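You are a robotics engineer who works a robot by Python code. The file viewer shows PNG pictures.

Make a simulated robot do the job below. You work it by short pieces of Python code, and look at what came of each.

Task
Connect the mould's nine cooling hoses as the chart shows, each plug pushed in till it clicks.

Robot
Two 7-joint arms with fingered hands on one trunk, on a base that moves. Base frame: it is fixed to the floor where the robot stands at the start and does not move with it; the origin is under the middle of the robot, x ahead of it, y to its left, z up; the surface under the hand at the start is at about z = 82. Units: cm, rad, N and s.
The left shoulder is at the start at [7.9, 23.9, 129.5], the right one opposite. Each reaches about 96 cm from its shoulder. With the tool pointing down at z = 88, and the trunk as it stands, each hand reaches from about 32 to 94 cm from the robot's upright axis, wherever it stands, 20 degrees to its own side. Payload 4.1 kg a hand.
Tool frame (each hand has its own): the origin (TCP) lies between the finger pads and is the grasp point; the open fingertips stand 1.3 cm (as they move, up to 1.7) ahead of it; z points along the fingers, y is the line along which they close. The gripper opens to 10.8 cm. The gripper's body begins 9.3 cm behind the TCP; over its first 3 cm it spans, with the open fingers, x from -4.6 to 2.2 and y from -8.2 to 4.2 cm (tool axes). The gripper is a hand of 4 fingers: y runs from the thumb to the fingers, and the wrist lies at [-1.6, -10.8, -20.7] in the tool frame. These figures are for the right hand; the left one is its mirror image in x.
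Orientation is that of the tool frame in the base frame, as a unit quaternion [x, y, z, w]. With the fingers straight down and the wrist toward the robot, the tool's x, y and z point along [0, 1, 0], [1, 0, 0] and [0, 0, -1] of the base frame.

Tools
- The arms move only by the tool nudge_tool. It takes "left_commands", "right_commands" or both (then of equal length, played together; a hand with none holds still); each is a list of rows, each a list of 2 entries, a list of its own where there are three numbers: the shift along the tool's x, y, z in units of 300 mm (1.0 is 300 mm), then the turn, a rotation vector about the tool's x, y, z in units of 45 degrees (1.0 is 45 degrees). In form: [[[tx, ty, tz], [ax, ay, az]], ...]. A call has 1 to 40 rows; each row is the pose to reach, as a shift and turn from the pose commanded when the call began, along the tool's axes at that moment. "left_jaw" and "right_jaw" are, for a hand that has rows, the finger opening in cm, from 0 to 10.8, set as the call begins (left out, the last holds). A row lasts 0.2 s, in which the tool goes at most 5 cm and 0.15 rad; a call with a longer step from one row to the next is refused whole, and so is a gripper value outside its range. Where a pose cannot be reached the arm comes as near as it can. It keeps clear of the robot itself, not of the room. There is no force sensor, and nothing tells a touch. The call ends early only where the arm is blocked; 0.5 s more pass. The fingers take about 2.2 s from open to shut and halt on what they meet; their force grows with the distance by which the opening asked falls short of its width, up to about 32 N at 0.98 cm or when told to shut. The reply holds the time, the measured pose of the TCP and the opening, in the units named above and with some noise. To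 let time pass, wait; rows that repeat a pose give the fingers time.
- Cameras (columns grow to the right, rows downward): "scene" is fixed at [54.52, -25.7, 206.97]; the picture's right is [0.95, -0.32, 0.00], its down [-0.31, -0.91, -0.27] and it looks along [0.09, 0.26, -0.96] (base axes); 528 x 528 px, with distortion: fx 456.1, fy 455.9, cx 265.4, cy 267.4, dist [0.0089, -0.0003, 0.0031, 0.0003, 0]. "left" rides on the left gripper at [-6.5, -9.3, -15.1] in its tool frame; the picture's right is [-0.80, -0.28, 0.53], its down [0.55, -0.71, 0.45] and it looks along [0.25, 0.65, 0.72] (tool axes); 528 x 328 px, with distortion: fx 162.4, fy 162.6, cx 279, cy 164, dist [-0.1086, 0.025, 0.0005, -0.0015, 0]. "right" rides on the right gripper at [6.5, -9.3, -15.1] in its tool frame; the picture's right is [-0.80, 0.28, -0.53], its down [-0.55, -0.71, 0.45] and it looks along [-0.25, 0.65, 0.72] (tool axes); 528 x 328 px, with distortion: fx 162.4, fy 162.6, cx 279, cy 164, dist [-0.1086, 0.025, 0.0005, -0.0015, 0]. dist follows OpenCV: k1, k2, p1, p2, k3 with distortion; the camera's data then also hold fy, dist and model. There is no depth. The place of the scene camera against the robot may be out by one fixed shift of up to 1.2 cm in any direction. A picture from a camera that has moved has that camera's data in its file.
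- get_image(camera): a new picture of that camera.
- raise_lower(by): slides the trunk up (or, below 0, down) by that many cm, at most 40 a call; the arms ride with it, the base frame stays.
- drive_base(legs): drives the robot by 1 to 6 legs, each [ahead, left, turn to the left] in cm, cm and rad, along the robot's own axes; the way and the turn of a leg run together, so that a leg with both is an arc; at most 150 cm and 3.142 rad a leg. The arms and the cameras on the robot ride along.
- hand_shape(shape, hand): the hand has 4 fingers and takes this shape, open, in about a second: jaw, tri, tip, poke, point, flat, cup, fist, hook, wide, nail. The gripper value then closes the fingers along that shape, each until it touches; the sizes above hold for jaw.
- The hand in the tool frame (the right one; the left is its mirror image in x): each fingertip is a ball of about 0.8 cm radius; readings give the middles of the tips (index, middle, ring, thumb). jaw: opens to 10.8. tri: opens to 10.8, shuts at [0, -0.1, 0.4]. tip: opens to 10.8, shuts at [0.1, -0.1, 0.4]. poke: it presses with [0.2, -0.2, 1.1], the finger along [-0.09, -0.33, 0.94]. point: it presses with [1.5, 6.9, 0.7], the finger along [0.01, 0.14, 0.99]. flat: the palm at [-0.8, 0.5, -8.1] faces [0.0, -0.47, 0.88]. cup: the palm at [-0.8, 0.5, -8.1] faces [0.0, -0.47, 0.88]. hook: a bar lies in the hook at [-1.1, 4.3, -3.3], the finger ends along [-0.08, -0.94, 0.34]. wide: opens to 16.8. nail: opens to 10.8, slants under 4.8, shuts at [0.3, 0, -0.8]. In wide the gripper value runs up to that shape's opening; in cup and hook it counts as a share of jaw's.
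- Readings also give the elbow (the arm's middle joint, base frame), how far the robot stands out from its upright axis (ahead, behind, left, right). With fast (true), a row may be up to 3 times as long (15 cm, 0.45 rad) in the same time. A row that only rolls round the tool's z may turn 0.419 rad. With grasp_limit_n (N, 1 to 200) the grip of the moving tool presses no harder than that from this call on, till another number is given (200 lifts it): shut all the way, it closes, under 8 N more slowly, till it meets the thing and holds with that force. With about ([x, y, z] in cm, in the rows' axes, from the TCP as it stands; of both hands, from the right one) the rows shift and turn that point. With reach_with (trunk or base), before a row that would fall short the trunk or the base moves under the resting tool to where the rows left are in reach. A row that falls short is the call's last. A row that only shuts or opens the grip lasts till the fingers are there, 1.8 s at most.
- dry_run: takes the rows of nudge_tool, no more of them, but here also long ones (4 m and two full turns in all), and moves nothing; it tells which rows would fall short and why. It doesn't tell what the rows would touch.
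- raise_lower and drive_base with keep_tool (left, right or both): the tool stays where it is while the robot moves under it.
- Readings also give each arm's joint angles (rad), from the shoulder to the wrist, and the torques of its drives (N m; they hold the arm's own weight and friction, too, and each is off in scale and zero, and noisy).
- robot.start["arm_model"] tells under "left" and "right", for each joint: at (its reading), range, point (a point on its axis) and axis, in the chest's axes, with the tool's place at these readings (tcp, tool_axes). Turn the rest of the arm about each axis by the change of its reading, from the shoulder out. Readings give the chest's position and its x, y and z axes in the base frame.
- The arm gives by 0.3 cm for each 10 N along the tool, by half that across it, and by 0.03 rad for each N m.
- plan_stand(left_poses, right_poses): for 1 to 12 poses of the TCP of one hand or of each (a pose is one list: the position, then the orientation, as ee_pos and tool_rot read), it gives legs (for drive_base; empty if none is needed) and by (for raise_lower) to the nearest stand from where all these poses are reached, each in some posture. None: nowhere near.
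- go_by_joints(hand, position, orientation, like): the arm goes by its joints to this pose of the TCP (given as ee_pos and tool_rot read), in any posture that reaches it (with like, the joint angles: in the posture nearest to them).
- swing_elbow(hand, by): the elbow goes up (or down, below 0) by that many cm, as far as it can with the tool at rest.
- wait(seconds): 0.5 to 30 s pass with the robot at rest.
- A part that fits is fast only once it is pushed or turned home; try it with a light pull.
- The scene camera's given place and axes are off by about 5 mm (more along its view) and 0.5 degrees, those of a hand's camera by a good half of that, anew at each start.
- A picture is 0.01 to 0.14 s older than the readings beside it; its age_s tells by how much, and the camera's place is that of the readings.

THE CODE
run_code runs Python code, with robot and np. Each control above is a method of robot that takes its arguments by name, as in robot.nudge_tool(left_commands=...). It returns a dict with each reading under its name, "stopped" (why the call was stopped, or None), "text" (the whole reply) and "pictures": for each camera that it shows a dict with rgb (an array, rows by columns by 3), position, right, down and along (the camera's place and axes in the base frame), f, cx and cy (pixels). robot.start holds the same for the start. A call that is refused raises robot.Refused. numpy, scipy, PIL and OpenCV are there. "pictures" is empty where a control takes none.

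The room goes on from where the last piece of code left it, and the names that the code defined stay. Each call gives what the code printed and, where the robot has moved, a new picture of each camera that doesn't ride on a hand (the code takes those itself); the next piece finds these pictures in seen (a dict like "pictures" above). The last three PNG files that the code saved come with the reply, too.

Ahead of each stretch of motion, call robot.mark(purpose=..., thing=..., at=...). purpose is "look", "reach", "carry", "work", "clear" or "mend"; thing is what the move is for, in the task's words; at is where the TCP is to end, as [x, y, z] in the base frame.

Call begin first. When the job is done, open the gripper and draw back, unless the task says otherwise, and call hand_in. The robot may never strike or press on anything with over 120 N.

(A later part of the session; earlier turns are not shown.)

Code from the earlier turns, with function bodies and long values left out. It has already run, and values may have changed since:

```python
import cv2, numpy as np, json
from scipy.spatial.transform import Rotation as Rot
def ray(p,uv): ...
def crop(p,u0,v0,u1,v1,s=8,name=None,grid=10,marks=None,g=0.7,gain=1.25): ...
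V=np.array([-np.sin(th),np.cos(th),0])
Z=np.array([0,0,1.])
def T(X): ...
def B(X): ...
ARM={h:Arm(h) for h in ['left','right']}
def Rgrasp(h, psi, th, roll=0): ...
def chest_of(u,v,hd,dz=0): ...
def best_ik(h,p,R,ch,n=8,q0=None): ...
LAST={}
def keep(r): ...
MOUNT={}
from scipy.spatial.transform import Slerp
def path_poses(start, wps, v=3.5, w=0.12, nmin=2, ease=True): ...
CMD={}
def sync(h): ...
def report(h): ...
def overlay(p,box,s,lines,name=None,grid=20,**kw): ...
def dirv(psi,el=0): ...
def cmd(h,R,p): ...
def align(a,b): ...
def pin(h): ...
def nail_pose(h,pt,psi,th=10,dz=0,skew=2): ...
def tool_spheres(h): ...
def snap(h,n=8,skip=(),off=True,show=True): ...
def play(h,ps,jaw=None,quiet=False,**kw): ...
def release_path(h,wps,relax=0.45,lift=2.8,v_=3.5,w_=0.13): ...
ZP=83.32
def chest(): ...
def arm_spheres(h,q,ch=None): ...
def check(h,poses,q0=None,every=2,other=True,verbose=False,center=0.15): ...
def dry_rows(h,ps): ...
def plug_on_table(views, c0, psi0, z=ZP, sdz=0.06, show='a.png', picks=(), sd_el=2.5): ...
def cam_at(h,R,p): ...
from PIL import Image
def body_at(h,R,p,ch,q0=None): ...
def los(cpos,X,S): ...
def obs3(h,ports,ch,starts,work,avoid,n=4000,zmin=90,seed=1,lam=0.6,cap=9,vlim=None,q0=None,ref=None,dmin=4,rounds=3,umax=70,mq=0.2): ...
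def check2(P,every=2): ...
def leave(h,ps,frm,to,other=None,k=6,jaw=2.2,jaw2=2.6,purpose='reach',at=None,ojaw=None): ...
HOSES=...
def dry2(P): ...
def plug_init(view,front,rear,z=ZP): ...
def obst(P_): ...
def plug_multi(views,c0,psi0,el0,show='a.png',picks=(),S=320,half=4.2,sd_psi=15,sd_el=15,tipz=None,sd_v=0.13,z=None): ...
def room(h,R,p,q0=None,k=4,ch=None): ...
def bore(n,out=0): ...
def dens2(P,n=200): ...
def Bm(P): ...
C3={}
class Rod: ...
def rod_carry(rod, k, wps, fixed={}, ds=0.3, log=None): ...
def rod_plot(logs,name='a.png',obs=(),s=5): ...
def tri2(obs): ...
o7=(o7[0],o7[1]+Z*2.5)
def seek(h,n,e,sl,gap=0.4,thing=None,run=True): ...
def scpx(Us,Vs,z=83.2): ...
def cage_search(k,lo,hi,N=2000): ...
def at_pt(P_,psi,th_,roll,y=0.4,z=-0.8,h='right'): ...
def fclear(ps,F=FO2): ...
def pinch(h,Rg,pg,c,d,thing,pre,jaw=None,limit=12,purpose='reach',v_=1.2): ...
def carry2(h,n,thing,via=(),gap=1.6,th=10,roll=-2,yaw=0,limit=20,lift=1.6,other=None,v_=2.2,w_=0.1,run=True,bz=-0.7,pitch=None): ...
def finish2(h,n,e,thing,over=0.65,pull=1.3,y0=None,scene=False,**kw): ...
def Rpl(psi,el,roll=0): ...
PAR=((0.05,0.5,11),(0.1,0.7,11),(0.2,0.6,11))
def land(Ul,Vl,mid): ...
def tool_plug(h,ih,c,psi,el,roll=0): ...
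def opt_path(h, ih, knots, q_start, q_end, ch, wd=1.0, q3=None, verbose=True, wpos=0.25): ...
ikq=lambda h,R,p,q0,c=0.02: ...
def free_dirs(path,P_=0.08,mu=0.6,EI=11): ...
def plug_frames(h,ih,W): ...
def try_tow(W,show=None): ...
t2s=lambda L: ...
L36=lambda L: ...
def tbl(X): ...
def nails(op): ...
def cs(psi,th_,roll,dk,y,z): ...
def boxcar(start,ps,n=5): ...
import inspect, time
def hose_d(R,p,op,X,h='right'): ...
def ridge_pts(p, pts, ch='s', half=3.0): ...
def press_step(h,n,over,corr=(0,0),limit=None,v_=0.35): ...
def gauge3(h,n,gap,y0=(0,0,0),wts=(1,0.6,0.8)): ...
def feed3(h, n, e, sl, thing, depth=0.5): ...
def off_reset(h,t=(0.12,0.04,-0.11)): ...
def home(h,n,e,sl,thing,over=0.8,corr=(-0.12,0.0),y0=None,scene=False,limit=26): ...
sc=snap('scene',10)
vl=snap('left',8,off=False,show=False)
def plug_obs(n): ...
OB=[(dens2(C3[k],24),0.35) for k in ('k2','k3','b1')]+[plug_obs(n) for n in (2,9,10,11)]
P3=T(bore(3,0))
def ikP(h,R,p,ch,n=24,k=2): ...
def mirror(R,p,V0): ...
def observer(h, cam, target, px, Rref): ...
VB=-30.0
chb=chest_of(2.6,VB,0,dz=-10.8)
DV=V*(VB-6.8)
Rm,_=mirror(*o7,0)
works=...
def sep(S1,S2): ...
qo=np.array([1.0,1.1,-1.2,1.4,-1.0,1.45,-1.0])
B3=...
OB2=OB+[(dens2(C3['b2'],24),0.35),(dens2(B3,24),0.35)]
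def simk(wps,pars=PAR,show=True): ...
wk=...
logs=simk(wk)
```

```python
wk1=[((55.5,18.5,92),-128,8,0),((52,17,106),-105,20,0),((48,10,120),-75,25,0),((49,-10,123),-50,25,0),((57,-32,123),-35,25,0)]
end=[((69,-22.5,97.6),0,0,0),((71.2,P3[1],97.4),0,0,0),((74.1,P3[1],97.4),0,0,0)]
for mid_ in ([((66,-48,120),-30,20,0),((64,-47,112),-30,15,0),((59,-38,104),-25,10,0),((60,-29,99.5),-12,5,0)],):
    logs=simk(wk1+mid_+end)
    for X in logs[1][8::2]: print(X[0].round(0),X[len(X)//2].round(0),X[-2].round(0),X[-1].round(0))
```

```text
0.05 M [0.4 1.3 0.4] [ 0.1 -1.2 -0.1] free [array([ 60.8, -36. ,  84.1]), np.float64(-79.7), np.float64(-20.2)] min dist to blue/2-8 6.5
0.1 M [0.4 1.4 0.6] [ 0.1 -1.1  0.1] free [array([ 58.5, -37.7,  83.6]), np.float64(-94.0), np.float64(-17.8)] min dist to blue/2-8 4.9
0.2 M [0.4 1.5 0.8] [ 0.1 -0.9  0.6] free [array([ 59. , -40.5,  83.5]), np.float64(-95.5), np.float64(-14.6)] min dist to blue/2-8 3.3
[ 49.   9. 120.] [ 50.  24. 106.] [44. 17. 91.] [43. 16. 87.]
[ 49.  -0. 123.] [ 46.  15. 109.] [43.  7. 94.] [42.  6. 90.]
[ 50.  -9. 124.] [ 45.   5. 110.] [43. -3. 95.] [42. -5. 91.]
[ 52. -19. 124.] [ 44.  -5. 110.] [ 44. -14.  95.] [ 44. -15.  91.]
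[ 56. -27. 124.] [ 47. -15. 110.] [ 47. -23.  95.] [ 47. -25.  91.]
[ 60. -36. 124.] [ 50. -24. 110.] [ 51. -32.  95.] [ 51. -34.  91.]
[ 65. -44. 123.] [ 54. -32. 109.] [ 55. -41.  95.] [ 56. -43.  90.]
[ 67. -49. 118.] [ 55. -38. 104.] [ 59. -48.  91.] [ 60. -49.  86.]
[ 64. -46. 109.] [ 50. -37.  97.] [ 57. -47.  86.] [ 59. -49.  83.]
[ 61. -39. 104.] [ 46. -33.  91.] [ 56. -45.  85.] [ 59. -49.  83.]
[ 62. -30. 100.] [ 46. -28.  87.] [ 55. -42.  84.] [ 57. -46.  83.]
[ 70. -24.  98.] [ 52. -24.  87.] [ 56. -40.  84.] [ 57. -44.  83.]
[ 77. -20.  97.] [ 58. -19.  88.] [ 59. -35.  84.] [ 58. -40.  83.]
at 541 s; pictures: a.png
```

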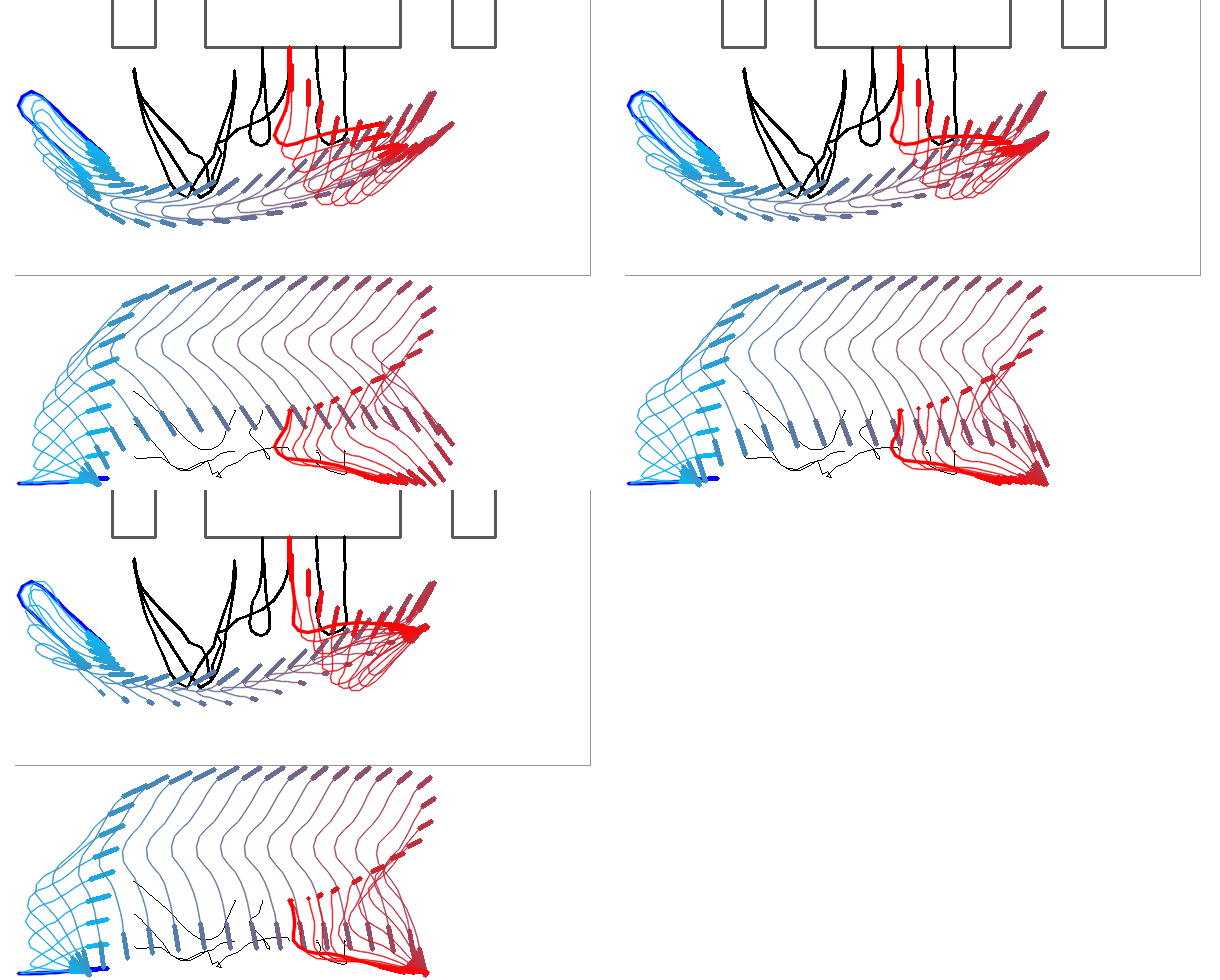

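```python
def ih_of(h,pitch,bz=-0.72):
    sx=1 if h=='right' else -1;d=np.array([sx*np.cos(np.radians(pitch)),0,np.sin(np.radians(pitch))]);return (np.array([0.15*sx,0,bz])+d*1.95,d)
def trace(h,poses,ch,q0,others=(),every=3,verbose=False):
    q=np.array(q0,float);mm=9;W={};em=0;dq=0
    for i,(R_,p_) in enumerate(poses):
        qn,e=ARM[h].ik(ch[1].T@(p_-ch[0]),ch[1].T@R_,q,it=40 if i else 100,center=0.03);dq=max(dq,np.abs(qn-q).max() if i else 0);q=qn;mm=min(mm,ARM[h].margin(q));em=max(em,e)
        if i%every and i<len(poses)-1: continue
        S=[(n_,p_+R_@c_,r_) for n_,c_,r_ in tool_spheres(h)]+arm_spheres(h,q,ch)
        for nm,c_,r_ in S:
            D=obst(c_);D.pop('table');k=min(D,key=D.get);W[nm,k]=min(W.get((nm,k),(99,0)),(round(float(D[k]-r_),1),i))
        for j,S2 in enumerate(others): W['other',j]=min(W.get(('other',j),(99,0)),(float(sep(S,S2)),i))
        if verbose: print(i,T(p_).round(0),q.round(1),round(float(ARM[h].margin(q)),2))
    print('margin',round(float(mm),2),'ik',round(em,3),'dq',round(dq,2),sorted((a,k) for k,a in W.items())[:4],[W['other',j] for j in range(len(others))]);return q
ihL=ih_of('left',12);wk=wk1+mid_+end[:2]
Wk=[tool_plug('left',ihL,np.array(c_,float),a,b_) for c_,a,b_,_ in wk];g0=tool_plug('left',ihL,np.array([56.3,18.5,83.3]),-133,0)
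psk=path_poses(g0,Wk);print(len(psk))
for VB in (-28,-33):
  for dz in (-10.8,-3):
    chb=chest_of(2.6,VB,0,dz=dz);oth=[]
    for cam in [(71,-70,114.5),(66,-84,116)]:
        Ro,po=observer('right',B(cam),bore(3,2),(140,270),Rm);oth.append(body_at('right',Ro,po,chb,qo))
    print(VB,dz,ikP('left',*g0,chb)[0]);q0=[q for m,q in best_ik('left',g0[1],g0[0],chb,n=24) if q[5]>0][0]
    trace('left',[g0]+psk,chb,q0,oth,verbose=(VB==-28 and dz<-5))
```

```text
45
-28 -10.8 [(1.11, [0.7, 1.5, -1.2, 1.3, -0.6, 0.8, 1.9])]
0 [58. 20. 83.] [ 0.7  1.5 -1.3  1.3 -0.6  0.8  1.9] 1.1
3 [57. 20. 90.] [ 0.8  1.6 -1.3  1.4 -0.5  0.9  2. ] 0.98
6 [ 54.  19. 100.] [ 0.8  1.8 -1.3  1.6 -0.4  0.8  2.3] 0.72
9 [ 51.  17. 109.] [ 0.8  2.1 -1.2  1.9 -0.3  0.7  2.6] 0.43
12 [ 48.  13. 118.] [ 0.7  2.4 -1.   2.2 -0.1  0.4  2.9] 0.15
15 [ 47.   3. 121.] [ 0.5  2.5 -0.7  2.5  0.2  0.1  3. ] 0.03
18 [ 48.  -7. 121.] [ 0.4  2.4  0.1  2.5  1.3 -0.8  2.5] 0.03
21 [ 50. -17. 122.] [-0.5  2.5  1.2  2.5  1.4 -1.2  2.9] 0.03
24 [ 54. -27. 122.] [-0.9  2.5  1.6  2.4  1.4 -1.6  3. ] 0.03
27 [ 58. -36. 121.] [-0.9  2.5  1.6  2.2  1.4 -1.7  3. ] 0.03
30 [ 63. -45. 120.] [-1.   2.5  1.6  2.1  1.5 -1.7  3. ] 0.03
33 [ 63. -46. 111.] [-1.1  2.5  1.6  2.2  1.5 -1.7  3. ] 0.03
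36 [ 58. -40. 105.] [-1.1  2.5  1.5  2.3  1.5 -1.7  3. ] 0.03
39 [ 57. -31. 100.] [-1.1  2.5  1.4  2.3  1.5 -1.7  3. ] 0.03
42 [ 64. -25.  97.] [-1.1  2.5  1.3  2.1  1.6 -1.6  3. ] 0.03
45 [ 69. -20.  97.] [-1.1  2.5  1.2  1.9  1.6 -1.5  3. ] 0.03
margin 0.03 ik 1.504 dq 0.85 [((2.1, 45), ('mid', 'h_k2')), ((2.2, 45), ('dip', 'h_k2')), ((2.9, 45), ('pip', 'h_k2')), ((3.0, 45), ('ring', 'h_k2'))] [(9.5, 33), (21.3, 33)]
-28 -3 [(1.16, [0.6, 1.3, -1.3, 1.2, -0.6, 0.8, 1.8])]
margin 0.03 ik 1.559 dq 0.64 [((2.1, 45), ('mid', 'h_k2')), ((2.2, 45), ('dip', 'h_k2')), ((2.9, 45), ('pip', 'h_k2')), ((3.0, 45), ('ring', 'h_k2'))] [(9.5, 33), (21.3, 33)]
-33 -10.8 [(1.1, [0.7, 1.4, -1.3, 1.2, -0.5, 0.9, 1.8])]
margin 0.03 ik 1.352 dq 0.86 [((2.1, 45), ('mid', 'h_k2')), ((2.2, 45), ('dip', 'h_k2')), ((2.9, 45), ('pip', 'h_k2')), ((3.0, 45), ('ring', 'h_k2'))] [(9.5, 33), (21.3, 33)]
-33 -3 [(1.03, [0.7, 1.3, -1.5, 1.1, -0.3, 0.8, 1.6])]
margin 0.03 ik 1.395 dq 0.62 [((2.1, 45), ('mid', 'h_k2')), ((2.2, 45), ('dip', 'h_k2')), ((2.9, 45), ('pip', 'h_k2')), ((3.0, 45), ('ring', 'h_k2'))] [(9.5, 33), (21.3, 33)]
at 541 s; pictures: none, as the robot has not moved
```

```python
chn=chest();qL=np.array(LAST['left_joint angles'])
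RL,pL=CMD['left'];Rg,pg=nail_pose('left',B([56.3,18.5,0])-dirv(-133)*1.97,-133,12,dz=-0.25);pre=(Rg,pg-Rg[:,2]*4.5)
print(np.degrees(Rot.from_matrix(Rg@RL.T).magnitude()),T(Rot.from_matrix(Rg@RL.T).as_rotvec()).round(2))
ps0=path_poses(CMD['left'],[pre,(Rg,pg)]);q1=trace('left',ps0,chn,qL,verbose=True)
for ch_ in (chn,):
    wa=[((55.5,18.5,92),-128,8,0),((52.5,16,106),-108,18,0),((49,8,118),-80,22,0),((49,0,122),-65,22,0)]
    psa=path_poses((Rg,pg),[tool_plug('left',ihL,np.array(c_,float),a,b_) for c_,a,b_,_ in wa]);q2=trace('left',psa,ch_,q1,verbose=True)
```

```text
160.93360153463954 [ 0.04 -2.01 -1.96]
0 [60. 25. 97.] [ 1.   1.1 -1.2  1.3 -0.8  1.4 -1.1] 0.57
3 [60. 25. 97.] [ 1.1  1.1 -1.2  1.3 -0.8  1.5 -1.3] 0.54
6 [60. 24. 97.] [ 1.1  1.  -1.2  1.3 -1.   1.4 -1.6] 0.56
9 [60. 24. 96.] [ 1.2  1.  -1.2  1.4 -1.1  1.4 -1.9] 0.62
12 [60. 24. 95.] [ 1.2  1.1 -1.2  1.4 -1.2  1.3 -2.1] 0.72
15 [60. 23. 94.] [ 1.2  1.1 -1.2  1.5 -1.3  1.2 -2.3] 0.7
18 [59. 22. 92.] [ 1.1  1.1 -1.2  1.6 -1.4  1.  -2.5] 0.5
21 [59. 21. 90.] [ 1.1  1.1 -1.2  1.7 -1.6  0.9 -2.7] 0.28
24 [58. 20. 86.] [ 1.   1.1 -1.2  1.8 -1.7  0.7 -2.9] 0.06
26 [58. 20. 83.] [ 1.   1.1 -1.3  1.8 -1.7  0.6 -2.9] 0.08
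margin 0.06 ik 0.0 dq 0.1 [((7.4, 0), ('w6', 'box')), ((7.8, 26), ('w6', 'tape')), ((7.9, 26), ('fore', 'tape')), ((7.9, 26), ('mcp', 'h_b2'))] []
0 [58. 20. 84.] [ 1.   1.1 -1.3  1.8 -1.7  0.6 -2.9] 0.08
3 [56. 20. 93.] [ 1.1  1.2 -1.2  1.9 -1.5  0.7 -2.8] 0.16
6 [ 54.  18. 102.] [ 1.2  1.3 -1.2  2.1 -1.6  0.7 -2.3] 0.45
9 [ 51.  14. 111.] [ 1.5  1.3 -1.1  2.3 -1.8  1.  -1.6] 0.26
12 [ 48.   8. 118.] [ 1.8  1.  -1.1  2.3 -1.9  1.4 -0.9] 0.22
15 [ 48.   1. 121.] [ 2.   0.8 -1.2  2.1 -1.8  1.5 -0.7] 0.37
margin 0.07 ik 0.0 dq 0.27 [((7.8, 0), ('mcp', 'h_b2')), ((8.4, 0), ('w6', 'tape')), ((8.6, 3), ('pip', 'h_b2')), ((8.7, 0), ('pip', 'h_b1'))] []
at 541 s; pictures: none, as the robot has not moved
```

```python
c0,ps0_=plug_init(vl,(297,150),(299.5,142));print(T(c0),ps0_)
sck=sc
kL=plug_on_table([vl],c0,-133,show='a.png') if False else plug_multi([vl],c0,-133,0,show='a.png',z=(ZP,0.04),sd_el=2,S=450)
for sk,roll in ((2,0),(8,0),(12,0),(8,5)):
    Rg=Rgrasp('left',-133+sk,12,-roll);pg=B([57.6,19.9,83.47])-Rg@pin('left')
    o=[(round(float(m),2),q.round(2).tolist()) for m,q in best_ik('left',pg,Rg,chn,n=40) if q[5]>0 and q[6]<0][:1];print(sk,roll,o)
    dry_rows('left',path_poses(CMD['left'],[(Rg,pg-Rg[:,2]*4.5),(Rg,pg)]))
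print([l for l in LAST['text'].split('\n') if 'allow' in l])
```

```text
[56.1915079  17.90021525 83.32      ] -128.43431941926886
plug [ 5.6200e+01  1.8290e+01  8.3320e+01 -1.3045e+02  2.0000e-02 -2.7000e-01] [22] boot [57.47 19.77 83.32] tip z 83.32 offs [0. 0.]
2 0 [(0.28, [1.77, 0.86, -2.29, 1.77, -2.14, 0.0, -1.98])]
  dry: left hand would fall short: row 15, 16, 17, 18, 19, 20, 21, 22, 23, 24, 25, 26, 27 (row 15: the arm would meet the other arm; short by 0.3 cm and 0.07 rad; another posture of the arm reaches the last pose; with reach_with the robot looks for a place from which the rows are in reach)
8 0 [(0.53, [1.37, 1.06, -1.76, 1.8, -1.88, 0.37, -2.47])]
  dry: left hand would fall short: row 15, 16, 17, 18, 19, 20, 21, 22, 23, 24, 25, 26, 27 (row 15: the arm would meet the other arm; short by 0.5 cm and 0.105 rad; another posture of the arm reaches the last pose; with reach_with the robot looks for a place from which the rows are in reach)
12 0 [(0.67, [1.5, 1.03, -1.9, 1.84, -2.11, 0.34, -2.09])]
  dry: left hand would fall short: row 14, 15, 16, 17, 18, 19, 20, 21, 22, 23, 24, 25, 26 (row 14: the arm would meet the other arm; short by 0.2 cm and 0.052 rad; another posture of the arm reaches the last pose; with reach_with the robot looks for a place from which the rows are in reach)
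8 5 [(0.39, [1.36, 1.04, -1.73, 1.76, -1.72, 0.46, -2.61])]
  dry: left hand would fall short: row 15, 16, 17, 18, 19, 20, 21, 22, 23, 24, 25, 26 (row 15: the arm would meet the other arm; short by 0.4 cm and 0.087 rad; another posture of the arm reaches the last pose; with reach_with the robot looks for a place from which the rows are in reach)
["right joints allow a turn about the tool's z of: [3.491, -4.189]"]
at 541 s; pictures: scene, a.png
```

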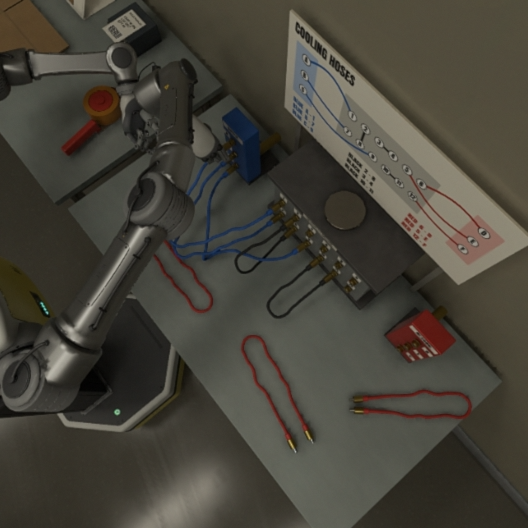

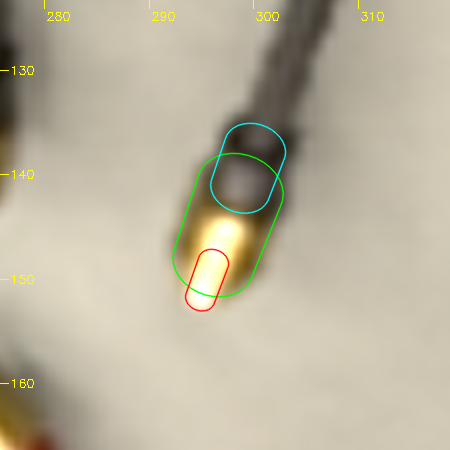

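```python
VB=-29.0;DV=V*(VB-6.8);chb=chest_of(2.6,VB,0,dz=-10.8);off_reset('right',(0.1,0.03,-0.2))
Ro,po=observer('right',B([71,-70,114.5]),bore(3,2),(140,270),Rm);print(T(po))
hR='right';Rmid=Slerp([0,1],Rot.from_matrix([CMD[hR][0],Ro]))([0.35]).as_matrix()[0]
psR=release_path(hR,[(Rmid,B([66,-2,106])),(Ro,po-DV)],v_=4.0)
ck,psk_,_=kL;btk=ck-dirv(psk_)*1.97
Rg,pg=nail_pose('left',btk,psk_,12,dz=-0.25,skew=7);print(T(Rg[:,0]))
RL,pL=CMD['left'];Rh=Slerp([0,1],Rot.from_matrix([RL,Rg]))([0.5]).as_matrix()[0]
psL=[CMD['left']]*2+path_poses(CMD['left'],[(Rh,B([59,24,94])),(Rg,pg-Rg[:,2]*4.2)],w=0.135)
P={'right':psR[6:],'left':psL};print(len(psR),len(psL))
check2({'right':psR,'left':[CMD['left']]*6+psL});dry2({'right':psR,'left':[CMD['left']]*6+psL})
```

```text
[ 60.80753751 -58.79541641 103.03946372]
[ 0.53921709  0.81609905 -0.20791169]
17 25
rows 31 margins {'right': np.float64(0.23), 'left': np.float64(0.35)} ik 0.0 {'right': [1.3, 1.4, -1.5, 1.4, -0.8, 1.5, -1.3], 'left': [1.0, 1.1, -1.2, 1.8, -1.8, 0.7, -2.7]}
  arms (11.3, (0, 'thumbIP', 'wrist')) [(1.5, ('r', 'dip', 'pA'), 2), (2.1, ('r', 'thumbIP', 'pA'), 0), (2.3, ('r', 'mid', 'pA'), 0), (3.2, ('r', 'ring', 'pA'), 0), (3.2, ('r', 'wrist', 'pA'), 2), (3.3, ('r', 'pip', 'pA'), 0)]
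  dry2: every row is in reach
at 541 s; pictures: scene
```

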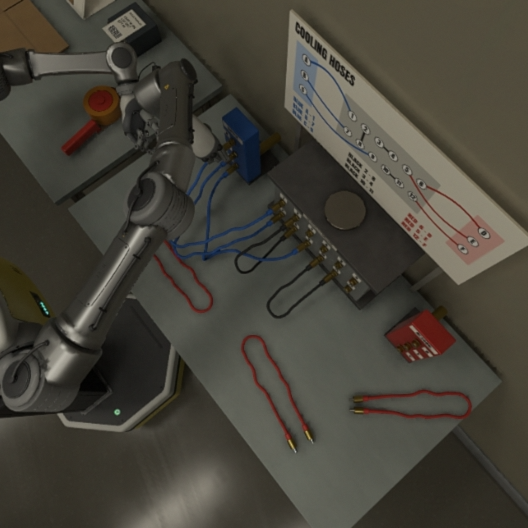

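```python
HOSES['b3']=[list(x) for x in B3]
leave('right',psR,'blue hose A-1, plug in port A','black hose 3-4, plug for port 3',other=psL,jaw=2.2,jaw2=2.4,at=pg,ojaw=2.4)
h='left';vl=snap('left',10);vr=snap('right',8,off=False,show=False);sc=snap('scene',8)
kL=plug_multi([vl],ck,psk_,0,show='a.png',z=(ZP,0.04),sd_el=2,S=450)
crop(vl,200,100,400,300,s=5,name='b.png',gain=1.8,grid=20)
crop(vr,0,100,300,328,s=3.8,name='c.png',gain=1.6,grid=20)
```

```text
right t 549.3 T [ 60.74 -22.79 103.03] err [-0.01  0.25  0.04] [-0.12  0.16 -0.05] [-2. -3.  1.] w 2.44 tips [0.15, 1.99, -0.71] [0.04, -1.96, -0.93] 
  q [1.23, 1.35, -1.34, 1.36, -0.83, 1.52, -1.2] tau [17.52, 10.45, 8.76, -1.32, 1.05, -0.02, -0.1] chest z 118.77
left t 549.3 T [58.21 20.57 86.58] err [ 0.2   0.15 -0.08] [ 0.25  0.12 -0.19] [-4. -1.  1.] w 2.35 tips [-0.25, 2.02, -0.71] [0.04, -2.1, -0.82] 
  q [0.95, 1.09, -1.1, 1.85, -1.87, 0.76, -2.7] tau [18.49, 11.56, 9.64, 2.05, 1.13, -1.05, 0.08] chest z 118.77
  left edges 61 0 mad 0.06 corr [-0.06 -0.06 -0.01] [-0.3 -0.4  2.8] bias [0.23 0.  ]
  off [ 0.27  0.16 -0.02] [-2.3 -1.9 -0.3]
plug [ 5.625e+01  1.837e+01  8.332e+01 -1.300e+02  9.000e-02  1.000e-01] [21] boot [57.5  19.86 83.32] tip z 83.32 offs [-0. -0.]
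at 549 s; pictures: scene, a.png, b.png, c.png
```

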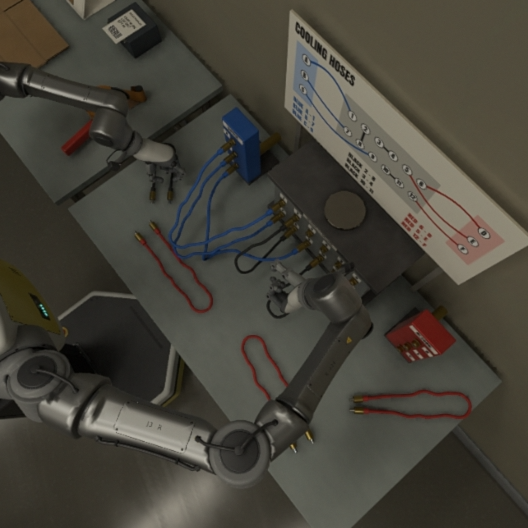

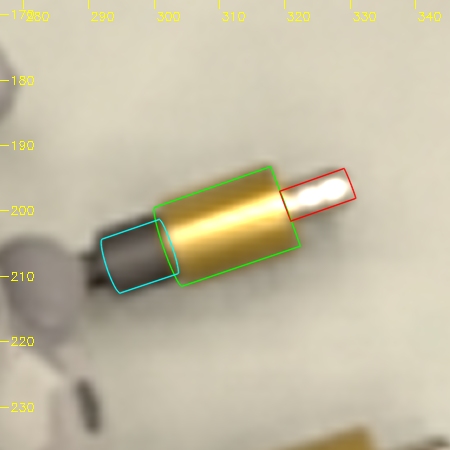

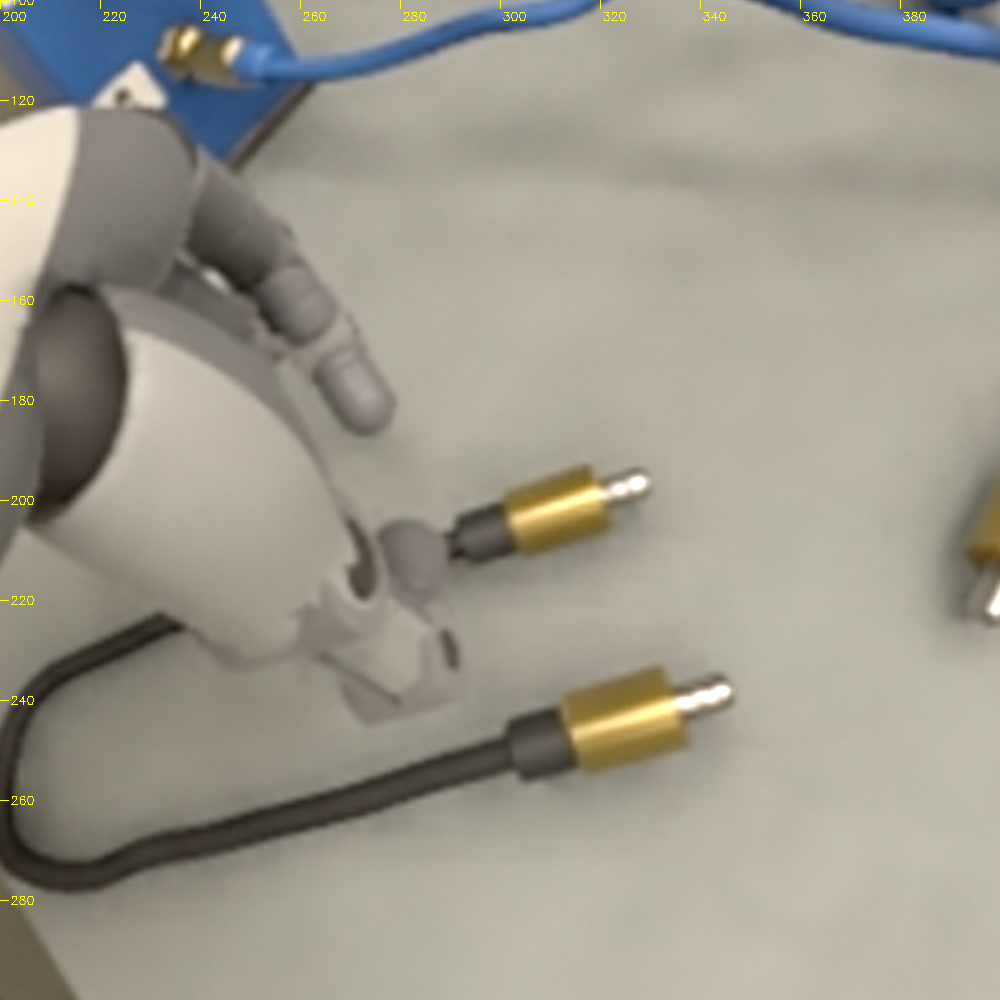

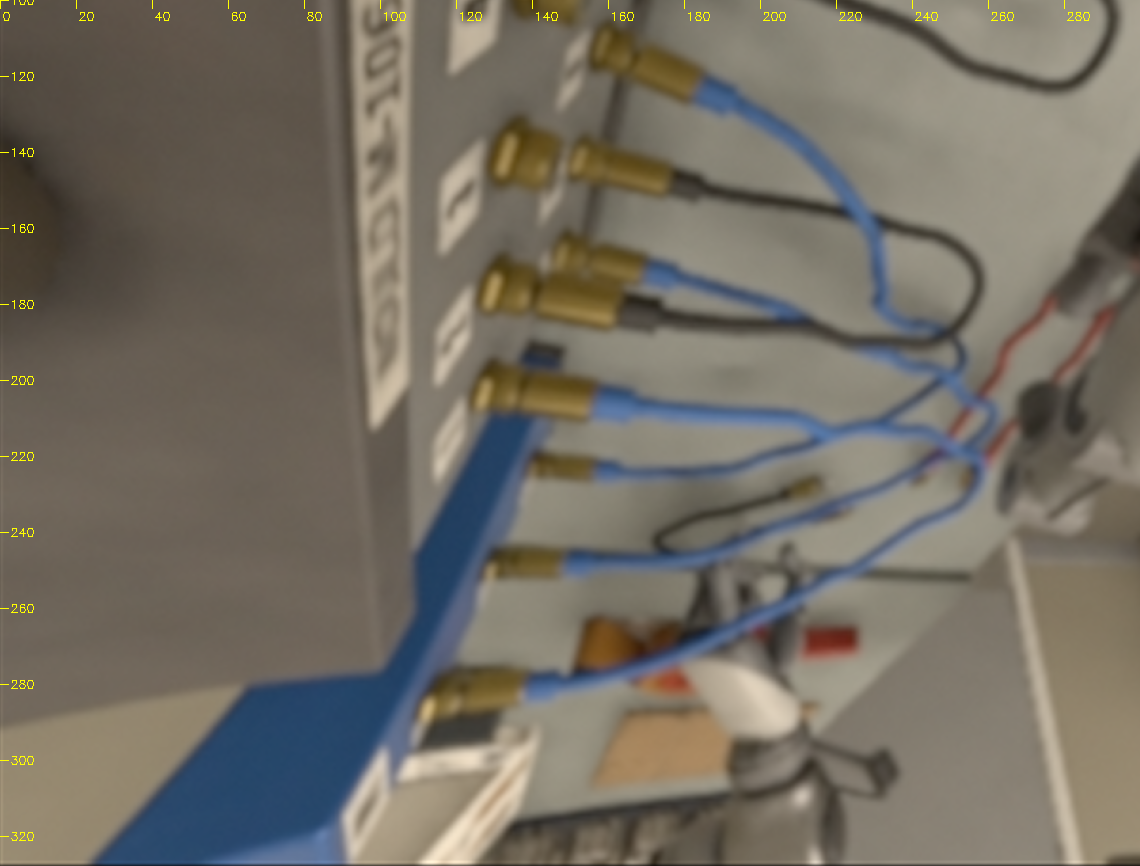

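```python
ck,psk_,_=kL;d=dirv(psk_);Rg,pg=nail_pose('left',ck-d*2.04,psk_,11,dz=-0.27,skew=5)
b=pinch(h,Rg,pg,ck,d,'black hose 3-4, plug for port 3',pg-Rg[:,2]*1.8)
```

```text
down F [-0.3 -0.1 -0.5] [-0.25, 2.02, -0.71] [0.04, -2.1, -0.82]
true-aim [0.06 0.01 0.11]
shut w 0.93 [-0.31, 1.32, -0.66] [-0.07, -1.48, -0.94] F [-0.5 -0.3 -0.4]
at 551 s; pictures: scene, a.png
```

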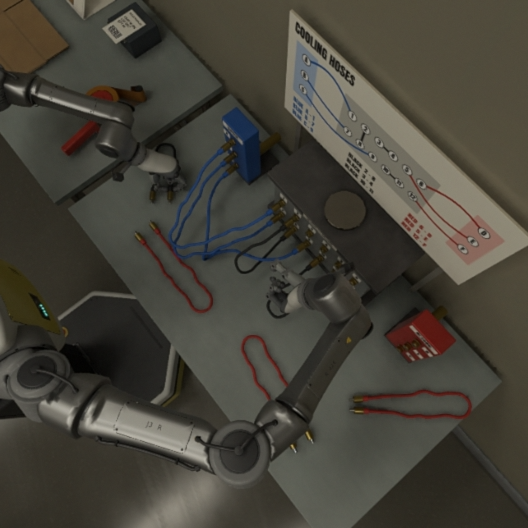

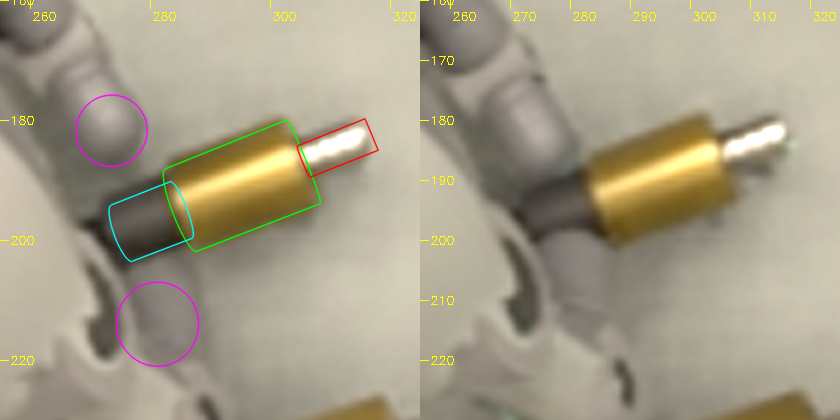

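```python
r=keep(robot.wait(seconds=0.5));print(r['left_gripper_width'],r['left_fingertips'][0],r['left_fingertips'][3]);report('left')
b2=snap('left',10,off=False,show=False)
Image.fromarray(np.hstack([crop(p,255,160,325,230,s=9,gain=1.9,g=0.8) for p in (b,b2)])).save('a.png')
```

```text
0.96 [-0.24, 1.08, -0.76] [-0.2, -1.3, -0.88]
left t 552.0 T [57.3  19.87 82.3 ] err [-0.15  0.21 -0.21] [ 0.12  0.14 -0.2 ] [-6.  2.  3.] w 0.96 tips [-0.24, 1.08, -0.76] [-0.2, -1.3, -0.88] 
  q [0.9, 1.04, -1.13, 1.82, -1.95, 0.73, -2.7] tau [18.76, 11.59, 9.61, 3.03, 1.01, -1.05, 0.17] chest z 118.77
at 552 s; pictures: scene, a.png
```

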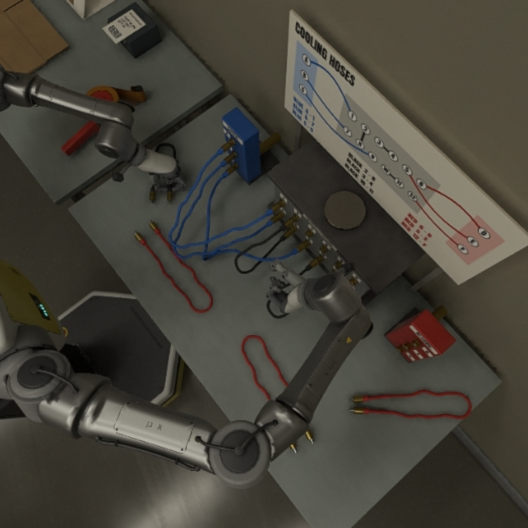

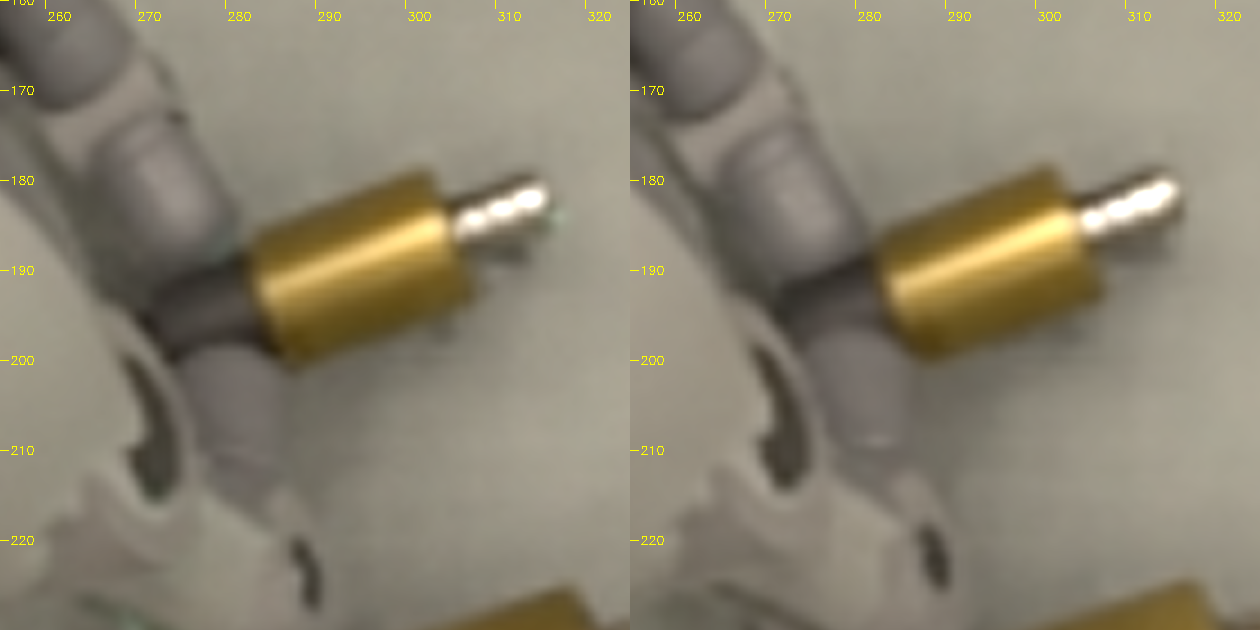

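```python
ihL=ih_of('left',11);R_,p_=CMD['left']
wa=[((55.6,18.0,92),-122,8,0),((52.5,16,106),-105,20,0),((49.5,9,118),-80,26,0),((49,2,121.5),-65,26,0)]
Wa=[cmd('left',*tool_plug('left',ihL,np.array(c_,float),a,b_)) for c_,a,b_,_ in wa]
ps=[(R_,p_+Z*0.4)]+path_poses((R_,p_+Z*0.4),[(R_,p_+Z*1.6)]+Wa,v=2.8,w=0.1);ps=boxcar(CMD['left'],ps,3)
check('left',ps);dry_rows('left',ps)
robot.mark(purpose='carry',thing='black hose 3-4, plug for port 3',at=bore(3,6).round(1).tolist())
r=play('left',ps,jaw=0,grasp_limit_n=18)
vl=snap('left',6,off=False,show=False);vr=snap('right',6,off=False,show=False)
crop(vl,150,100,400,328,s=4.4,name='b.png',gain=1.8,grid=20)
crop(vr,100,100,400,328,s=3.8,name='c.png',gain=1.6,grid=20)
```

```text
rows 22 margin 0.18 ik err 0.0 q end [1.89, 0.82, -1.08, 2.22, -1.89, 1.62, -0.66]
   [(0.6, ('thumbIP', 'table'), 0), (1.1, ('dip', 'table'), 0), (1.2, ('mid', 'table'), 0), (1.3, ('ring', 'table'), 0), (3.0, ('pip', 'table'), 0), (3.6, ('thenar', 'table'), 0), (4.1, ('wrist', 'table'), 0)]
  dry: every row is in reach
left t 556.9 T [ 48.32   3.17 120.02] err [ 0.17  0.04 -0.02] [0.22 0.02 0.05] [1. 0. 1.] w 0.67 tips [-0.71, 1.08, -0.67] [-0.18, -1.22, -0.94] 
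  q [1.81, 0.77, -0.95, 2.23, -1.92, 1.74, -0.69] tau [17.64, 6.73, 7.83, -4.02, -0.42, -0.2, 0.04] chest z 118.61
at 563 s; pictures: scene, b.png, c.png
```

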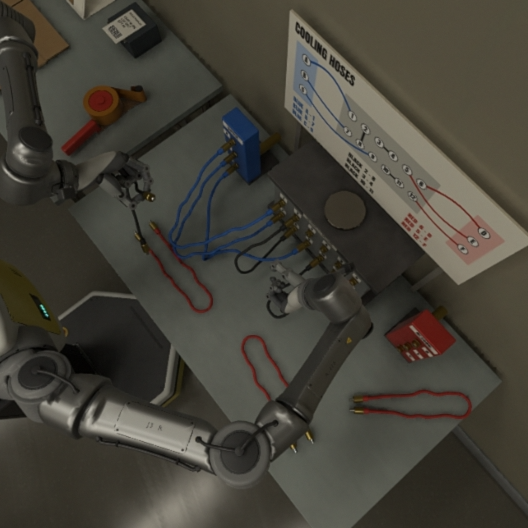

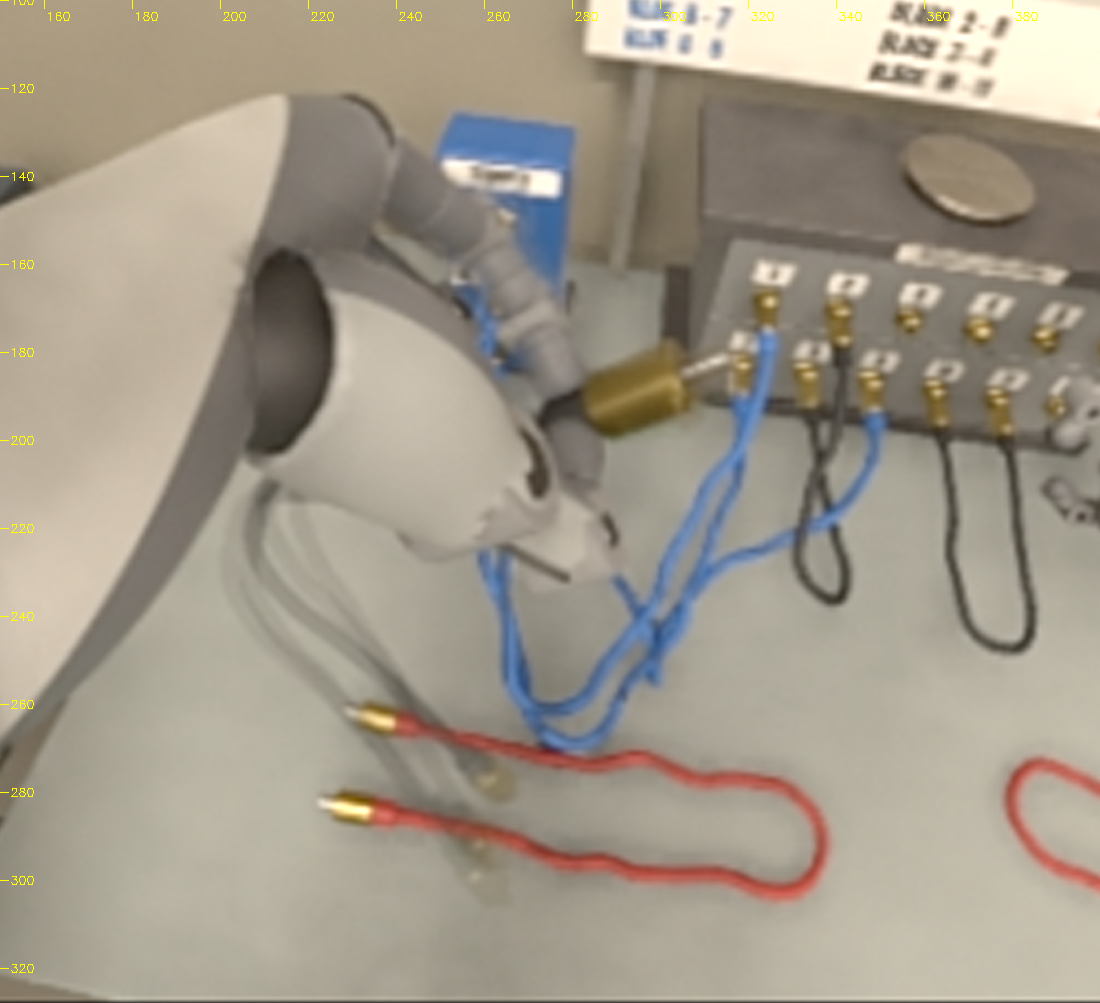

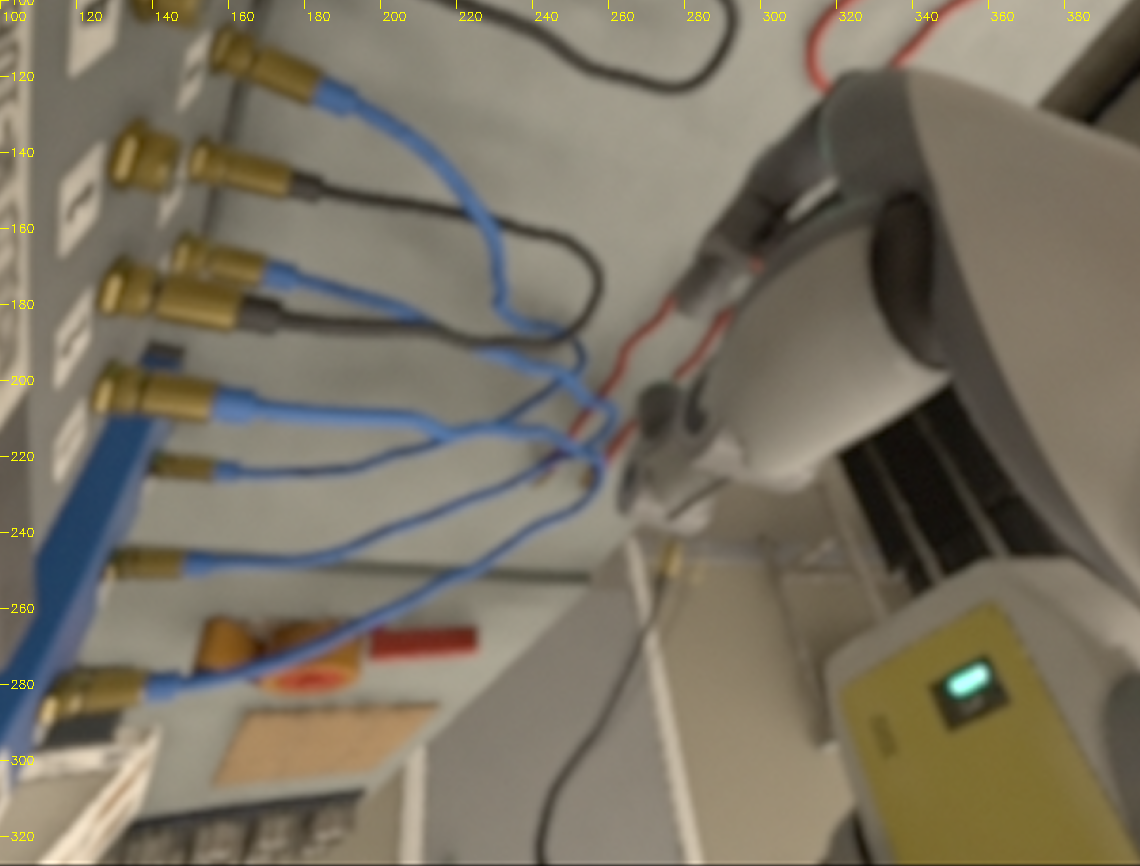

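```python
print(tri2([(sc,(145,248)),(vr,(276,246))]),tri2([(vl,(260,287)),(vr,(278,247))]))
r=keep(robot.drive_base(legs=[[-0.2,-35.8,0]]));print(r['stopped'],r['time_s'],r['robot x, y, heading'],r['left_gripper_width'],r['left_fingertips'][0],r['left_fingertips'][3])
sync('left');sync('right');off_reset('left',(0,0,0));off_reset('right',(0,0,0));print(T(CMD['left'][1]),T(CMD['right'][1]))
if r['left_gripper_width']>0.3 and not r['stopped']:
    wb=[((58,-42,122),-45,26,0),((65,-48,119),-32,24,0),((63.5,-46.5,111),-30,18,0),((59,-38.5,103),-25,10,0)]
    Wb=[tool_plug('left',ihL,np.array(c_,float),a,b_) for c_,a,b_,_ in wb]
    ps=path_poses(CMD['left'],Wb,v=2.6,w=0.1)
    r=play('left',ps)
vl=snap('left',4,off=False,show=False);vr=snap('right',4,off=False,show=False)
crop(vl,150,100,400,328,s=4.4,name='b.png',gain=1.8,grid=20)
crop(vr,60,20,400,328,s=3.2,name='c.png',gain=1.6,grid=20)
```

```text
(array([41.4,  4.5, 95.2]), [[0.1, -0.5], [0.4, -0.3]]) (array([41.2,  4.7, 95.7]), [[0.7, 1.4], [-0.9, 0.4]])
None 565.7 [11.61, -25.89, 0.366] 0.65 [-0.33, 1.08, -0.68] [-0.19, -1.15, -0.89]
[ 48.06088979 -32.27134449 119.86900532] [ 60.67551271 -58.31232062 103.055661  ]
left t 571.6 T [ 57.53 -37.7  102.  ] err [0.18 0.07 0.11] [0.16 0.   0.02] [ 1. -6. -3.] w 0.65 tips [-0.33, 1.08, -0.68] [-0.19, -1.15, -0.89] 
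  q [1.95, 0.28, -1.59, 1.56, -1.76, 1.73, -0.27] tau [21.32, 11.24, 7.94, -3.08, 0.19, 0.64, 0.1] chest z 118.51
at 572 s; pictures: scene, b.png, c.png
```

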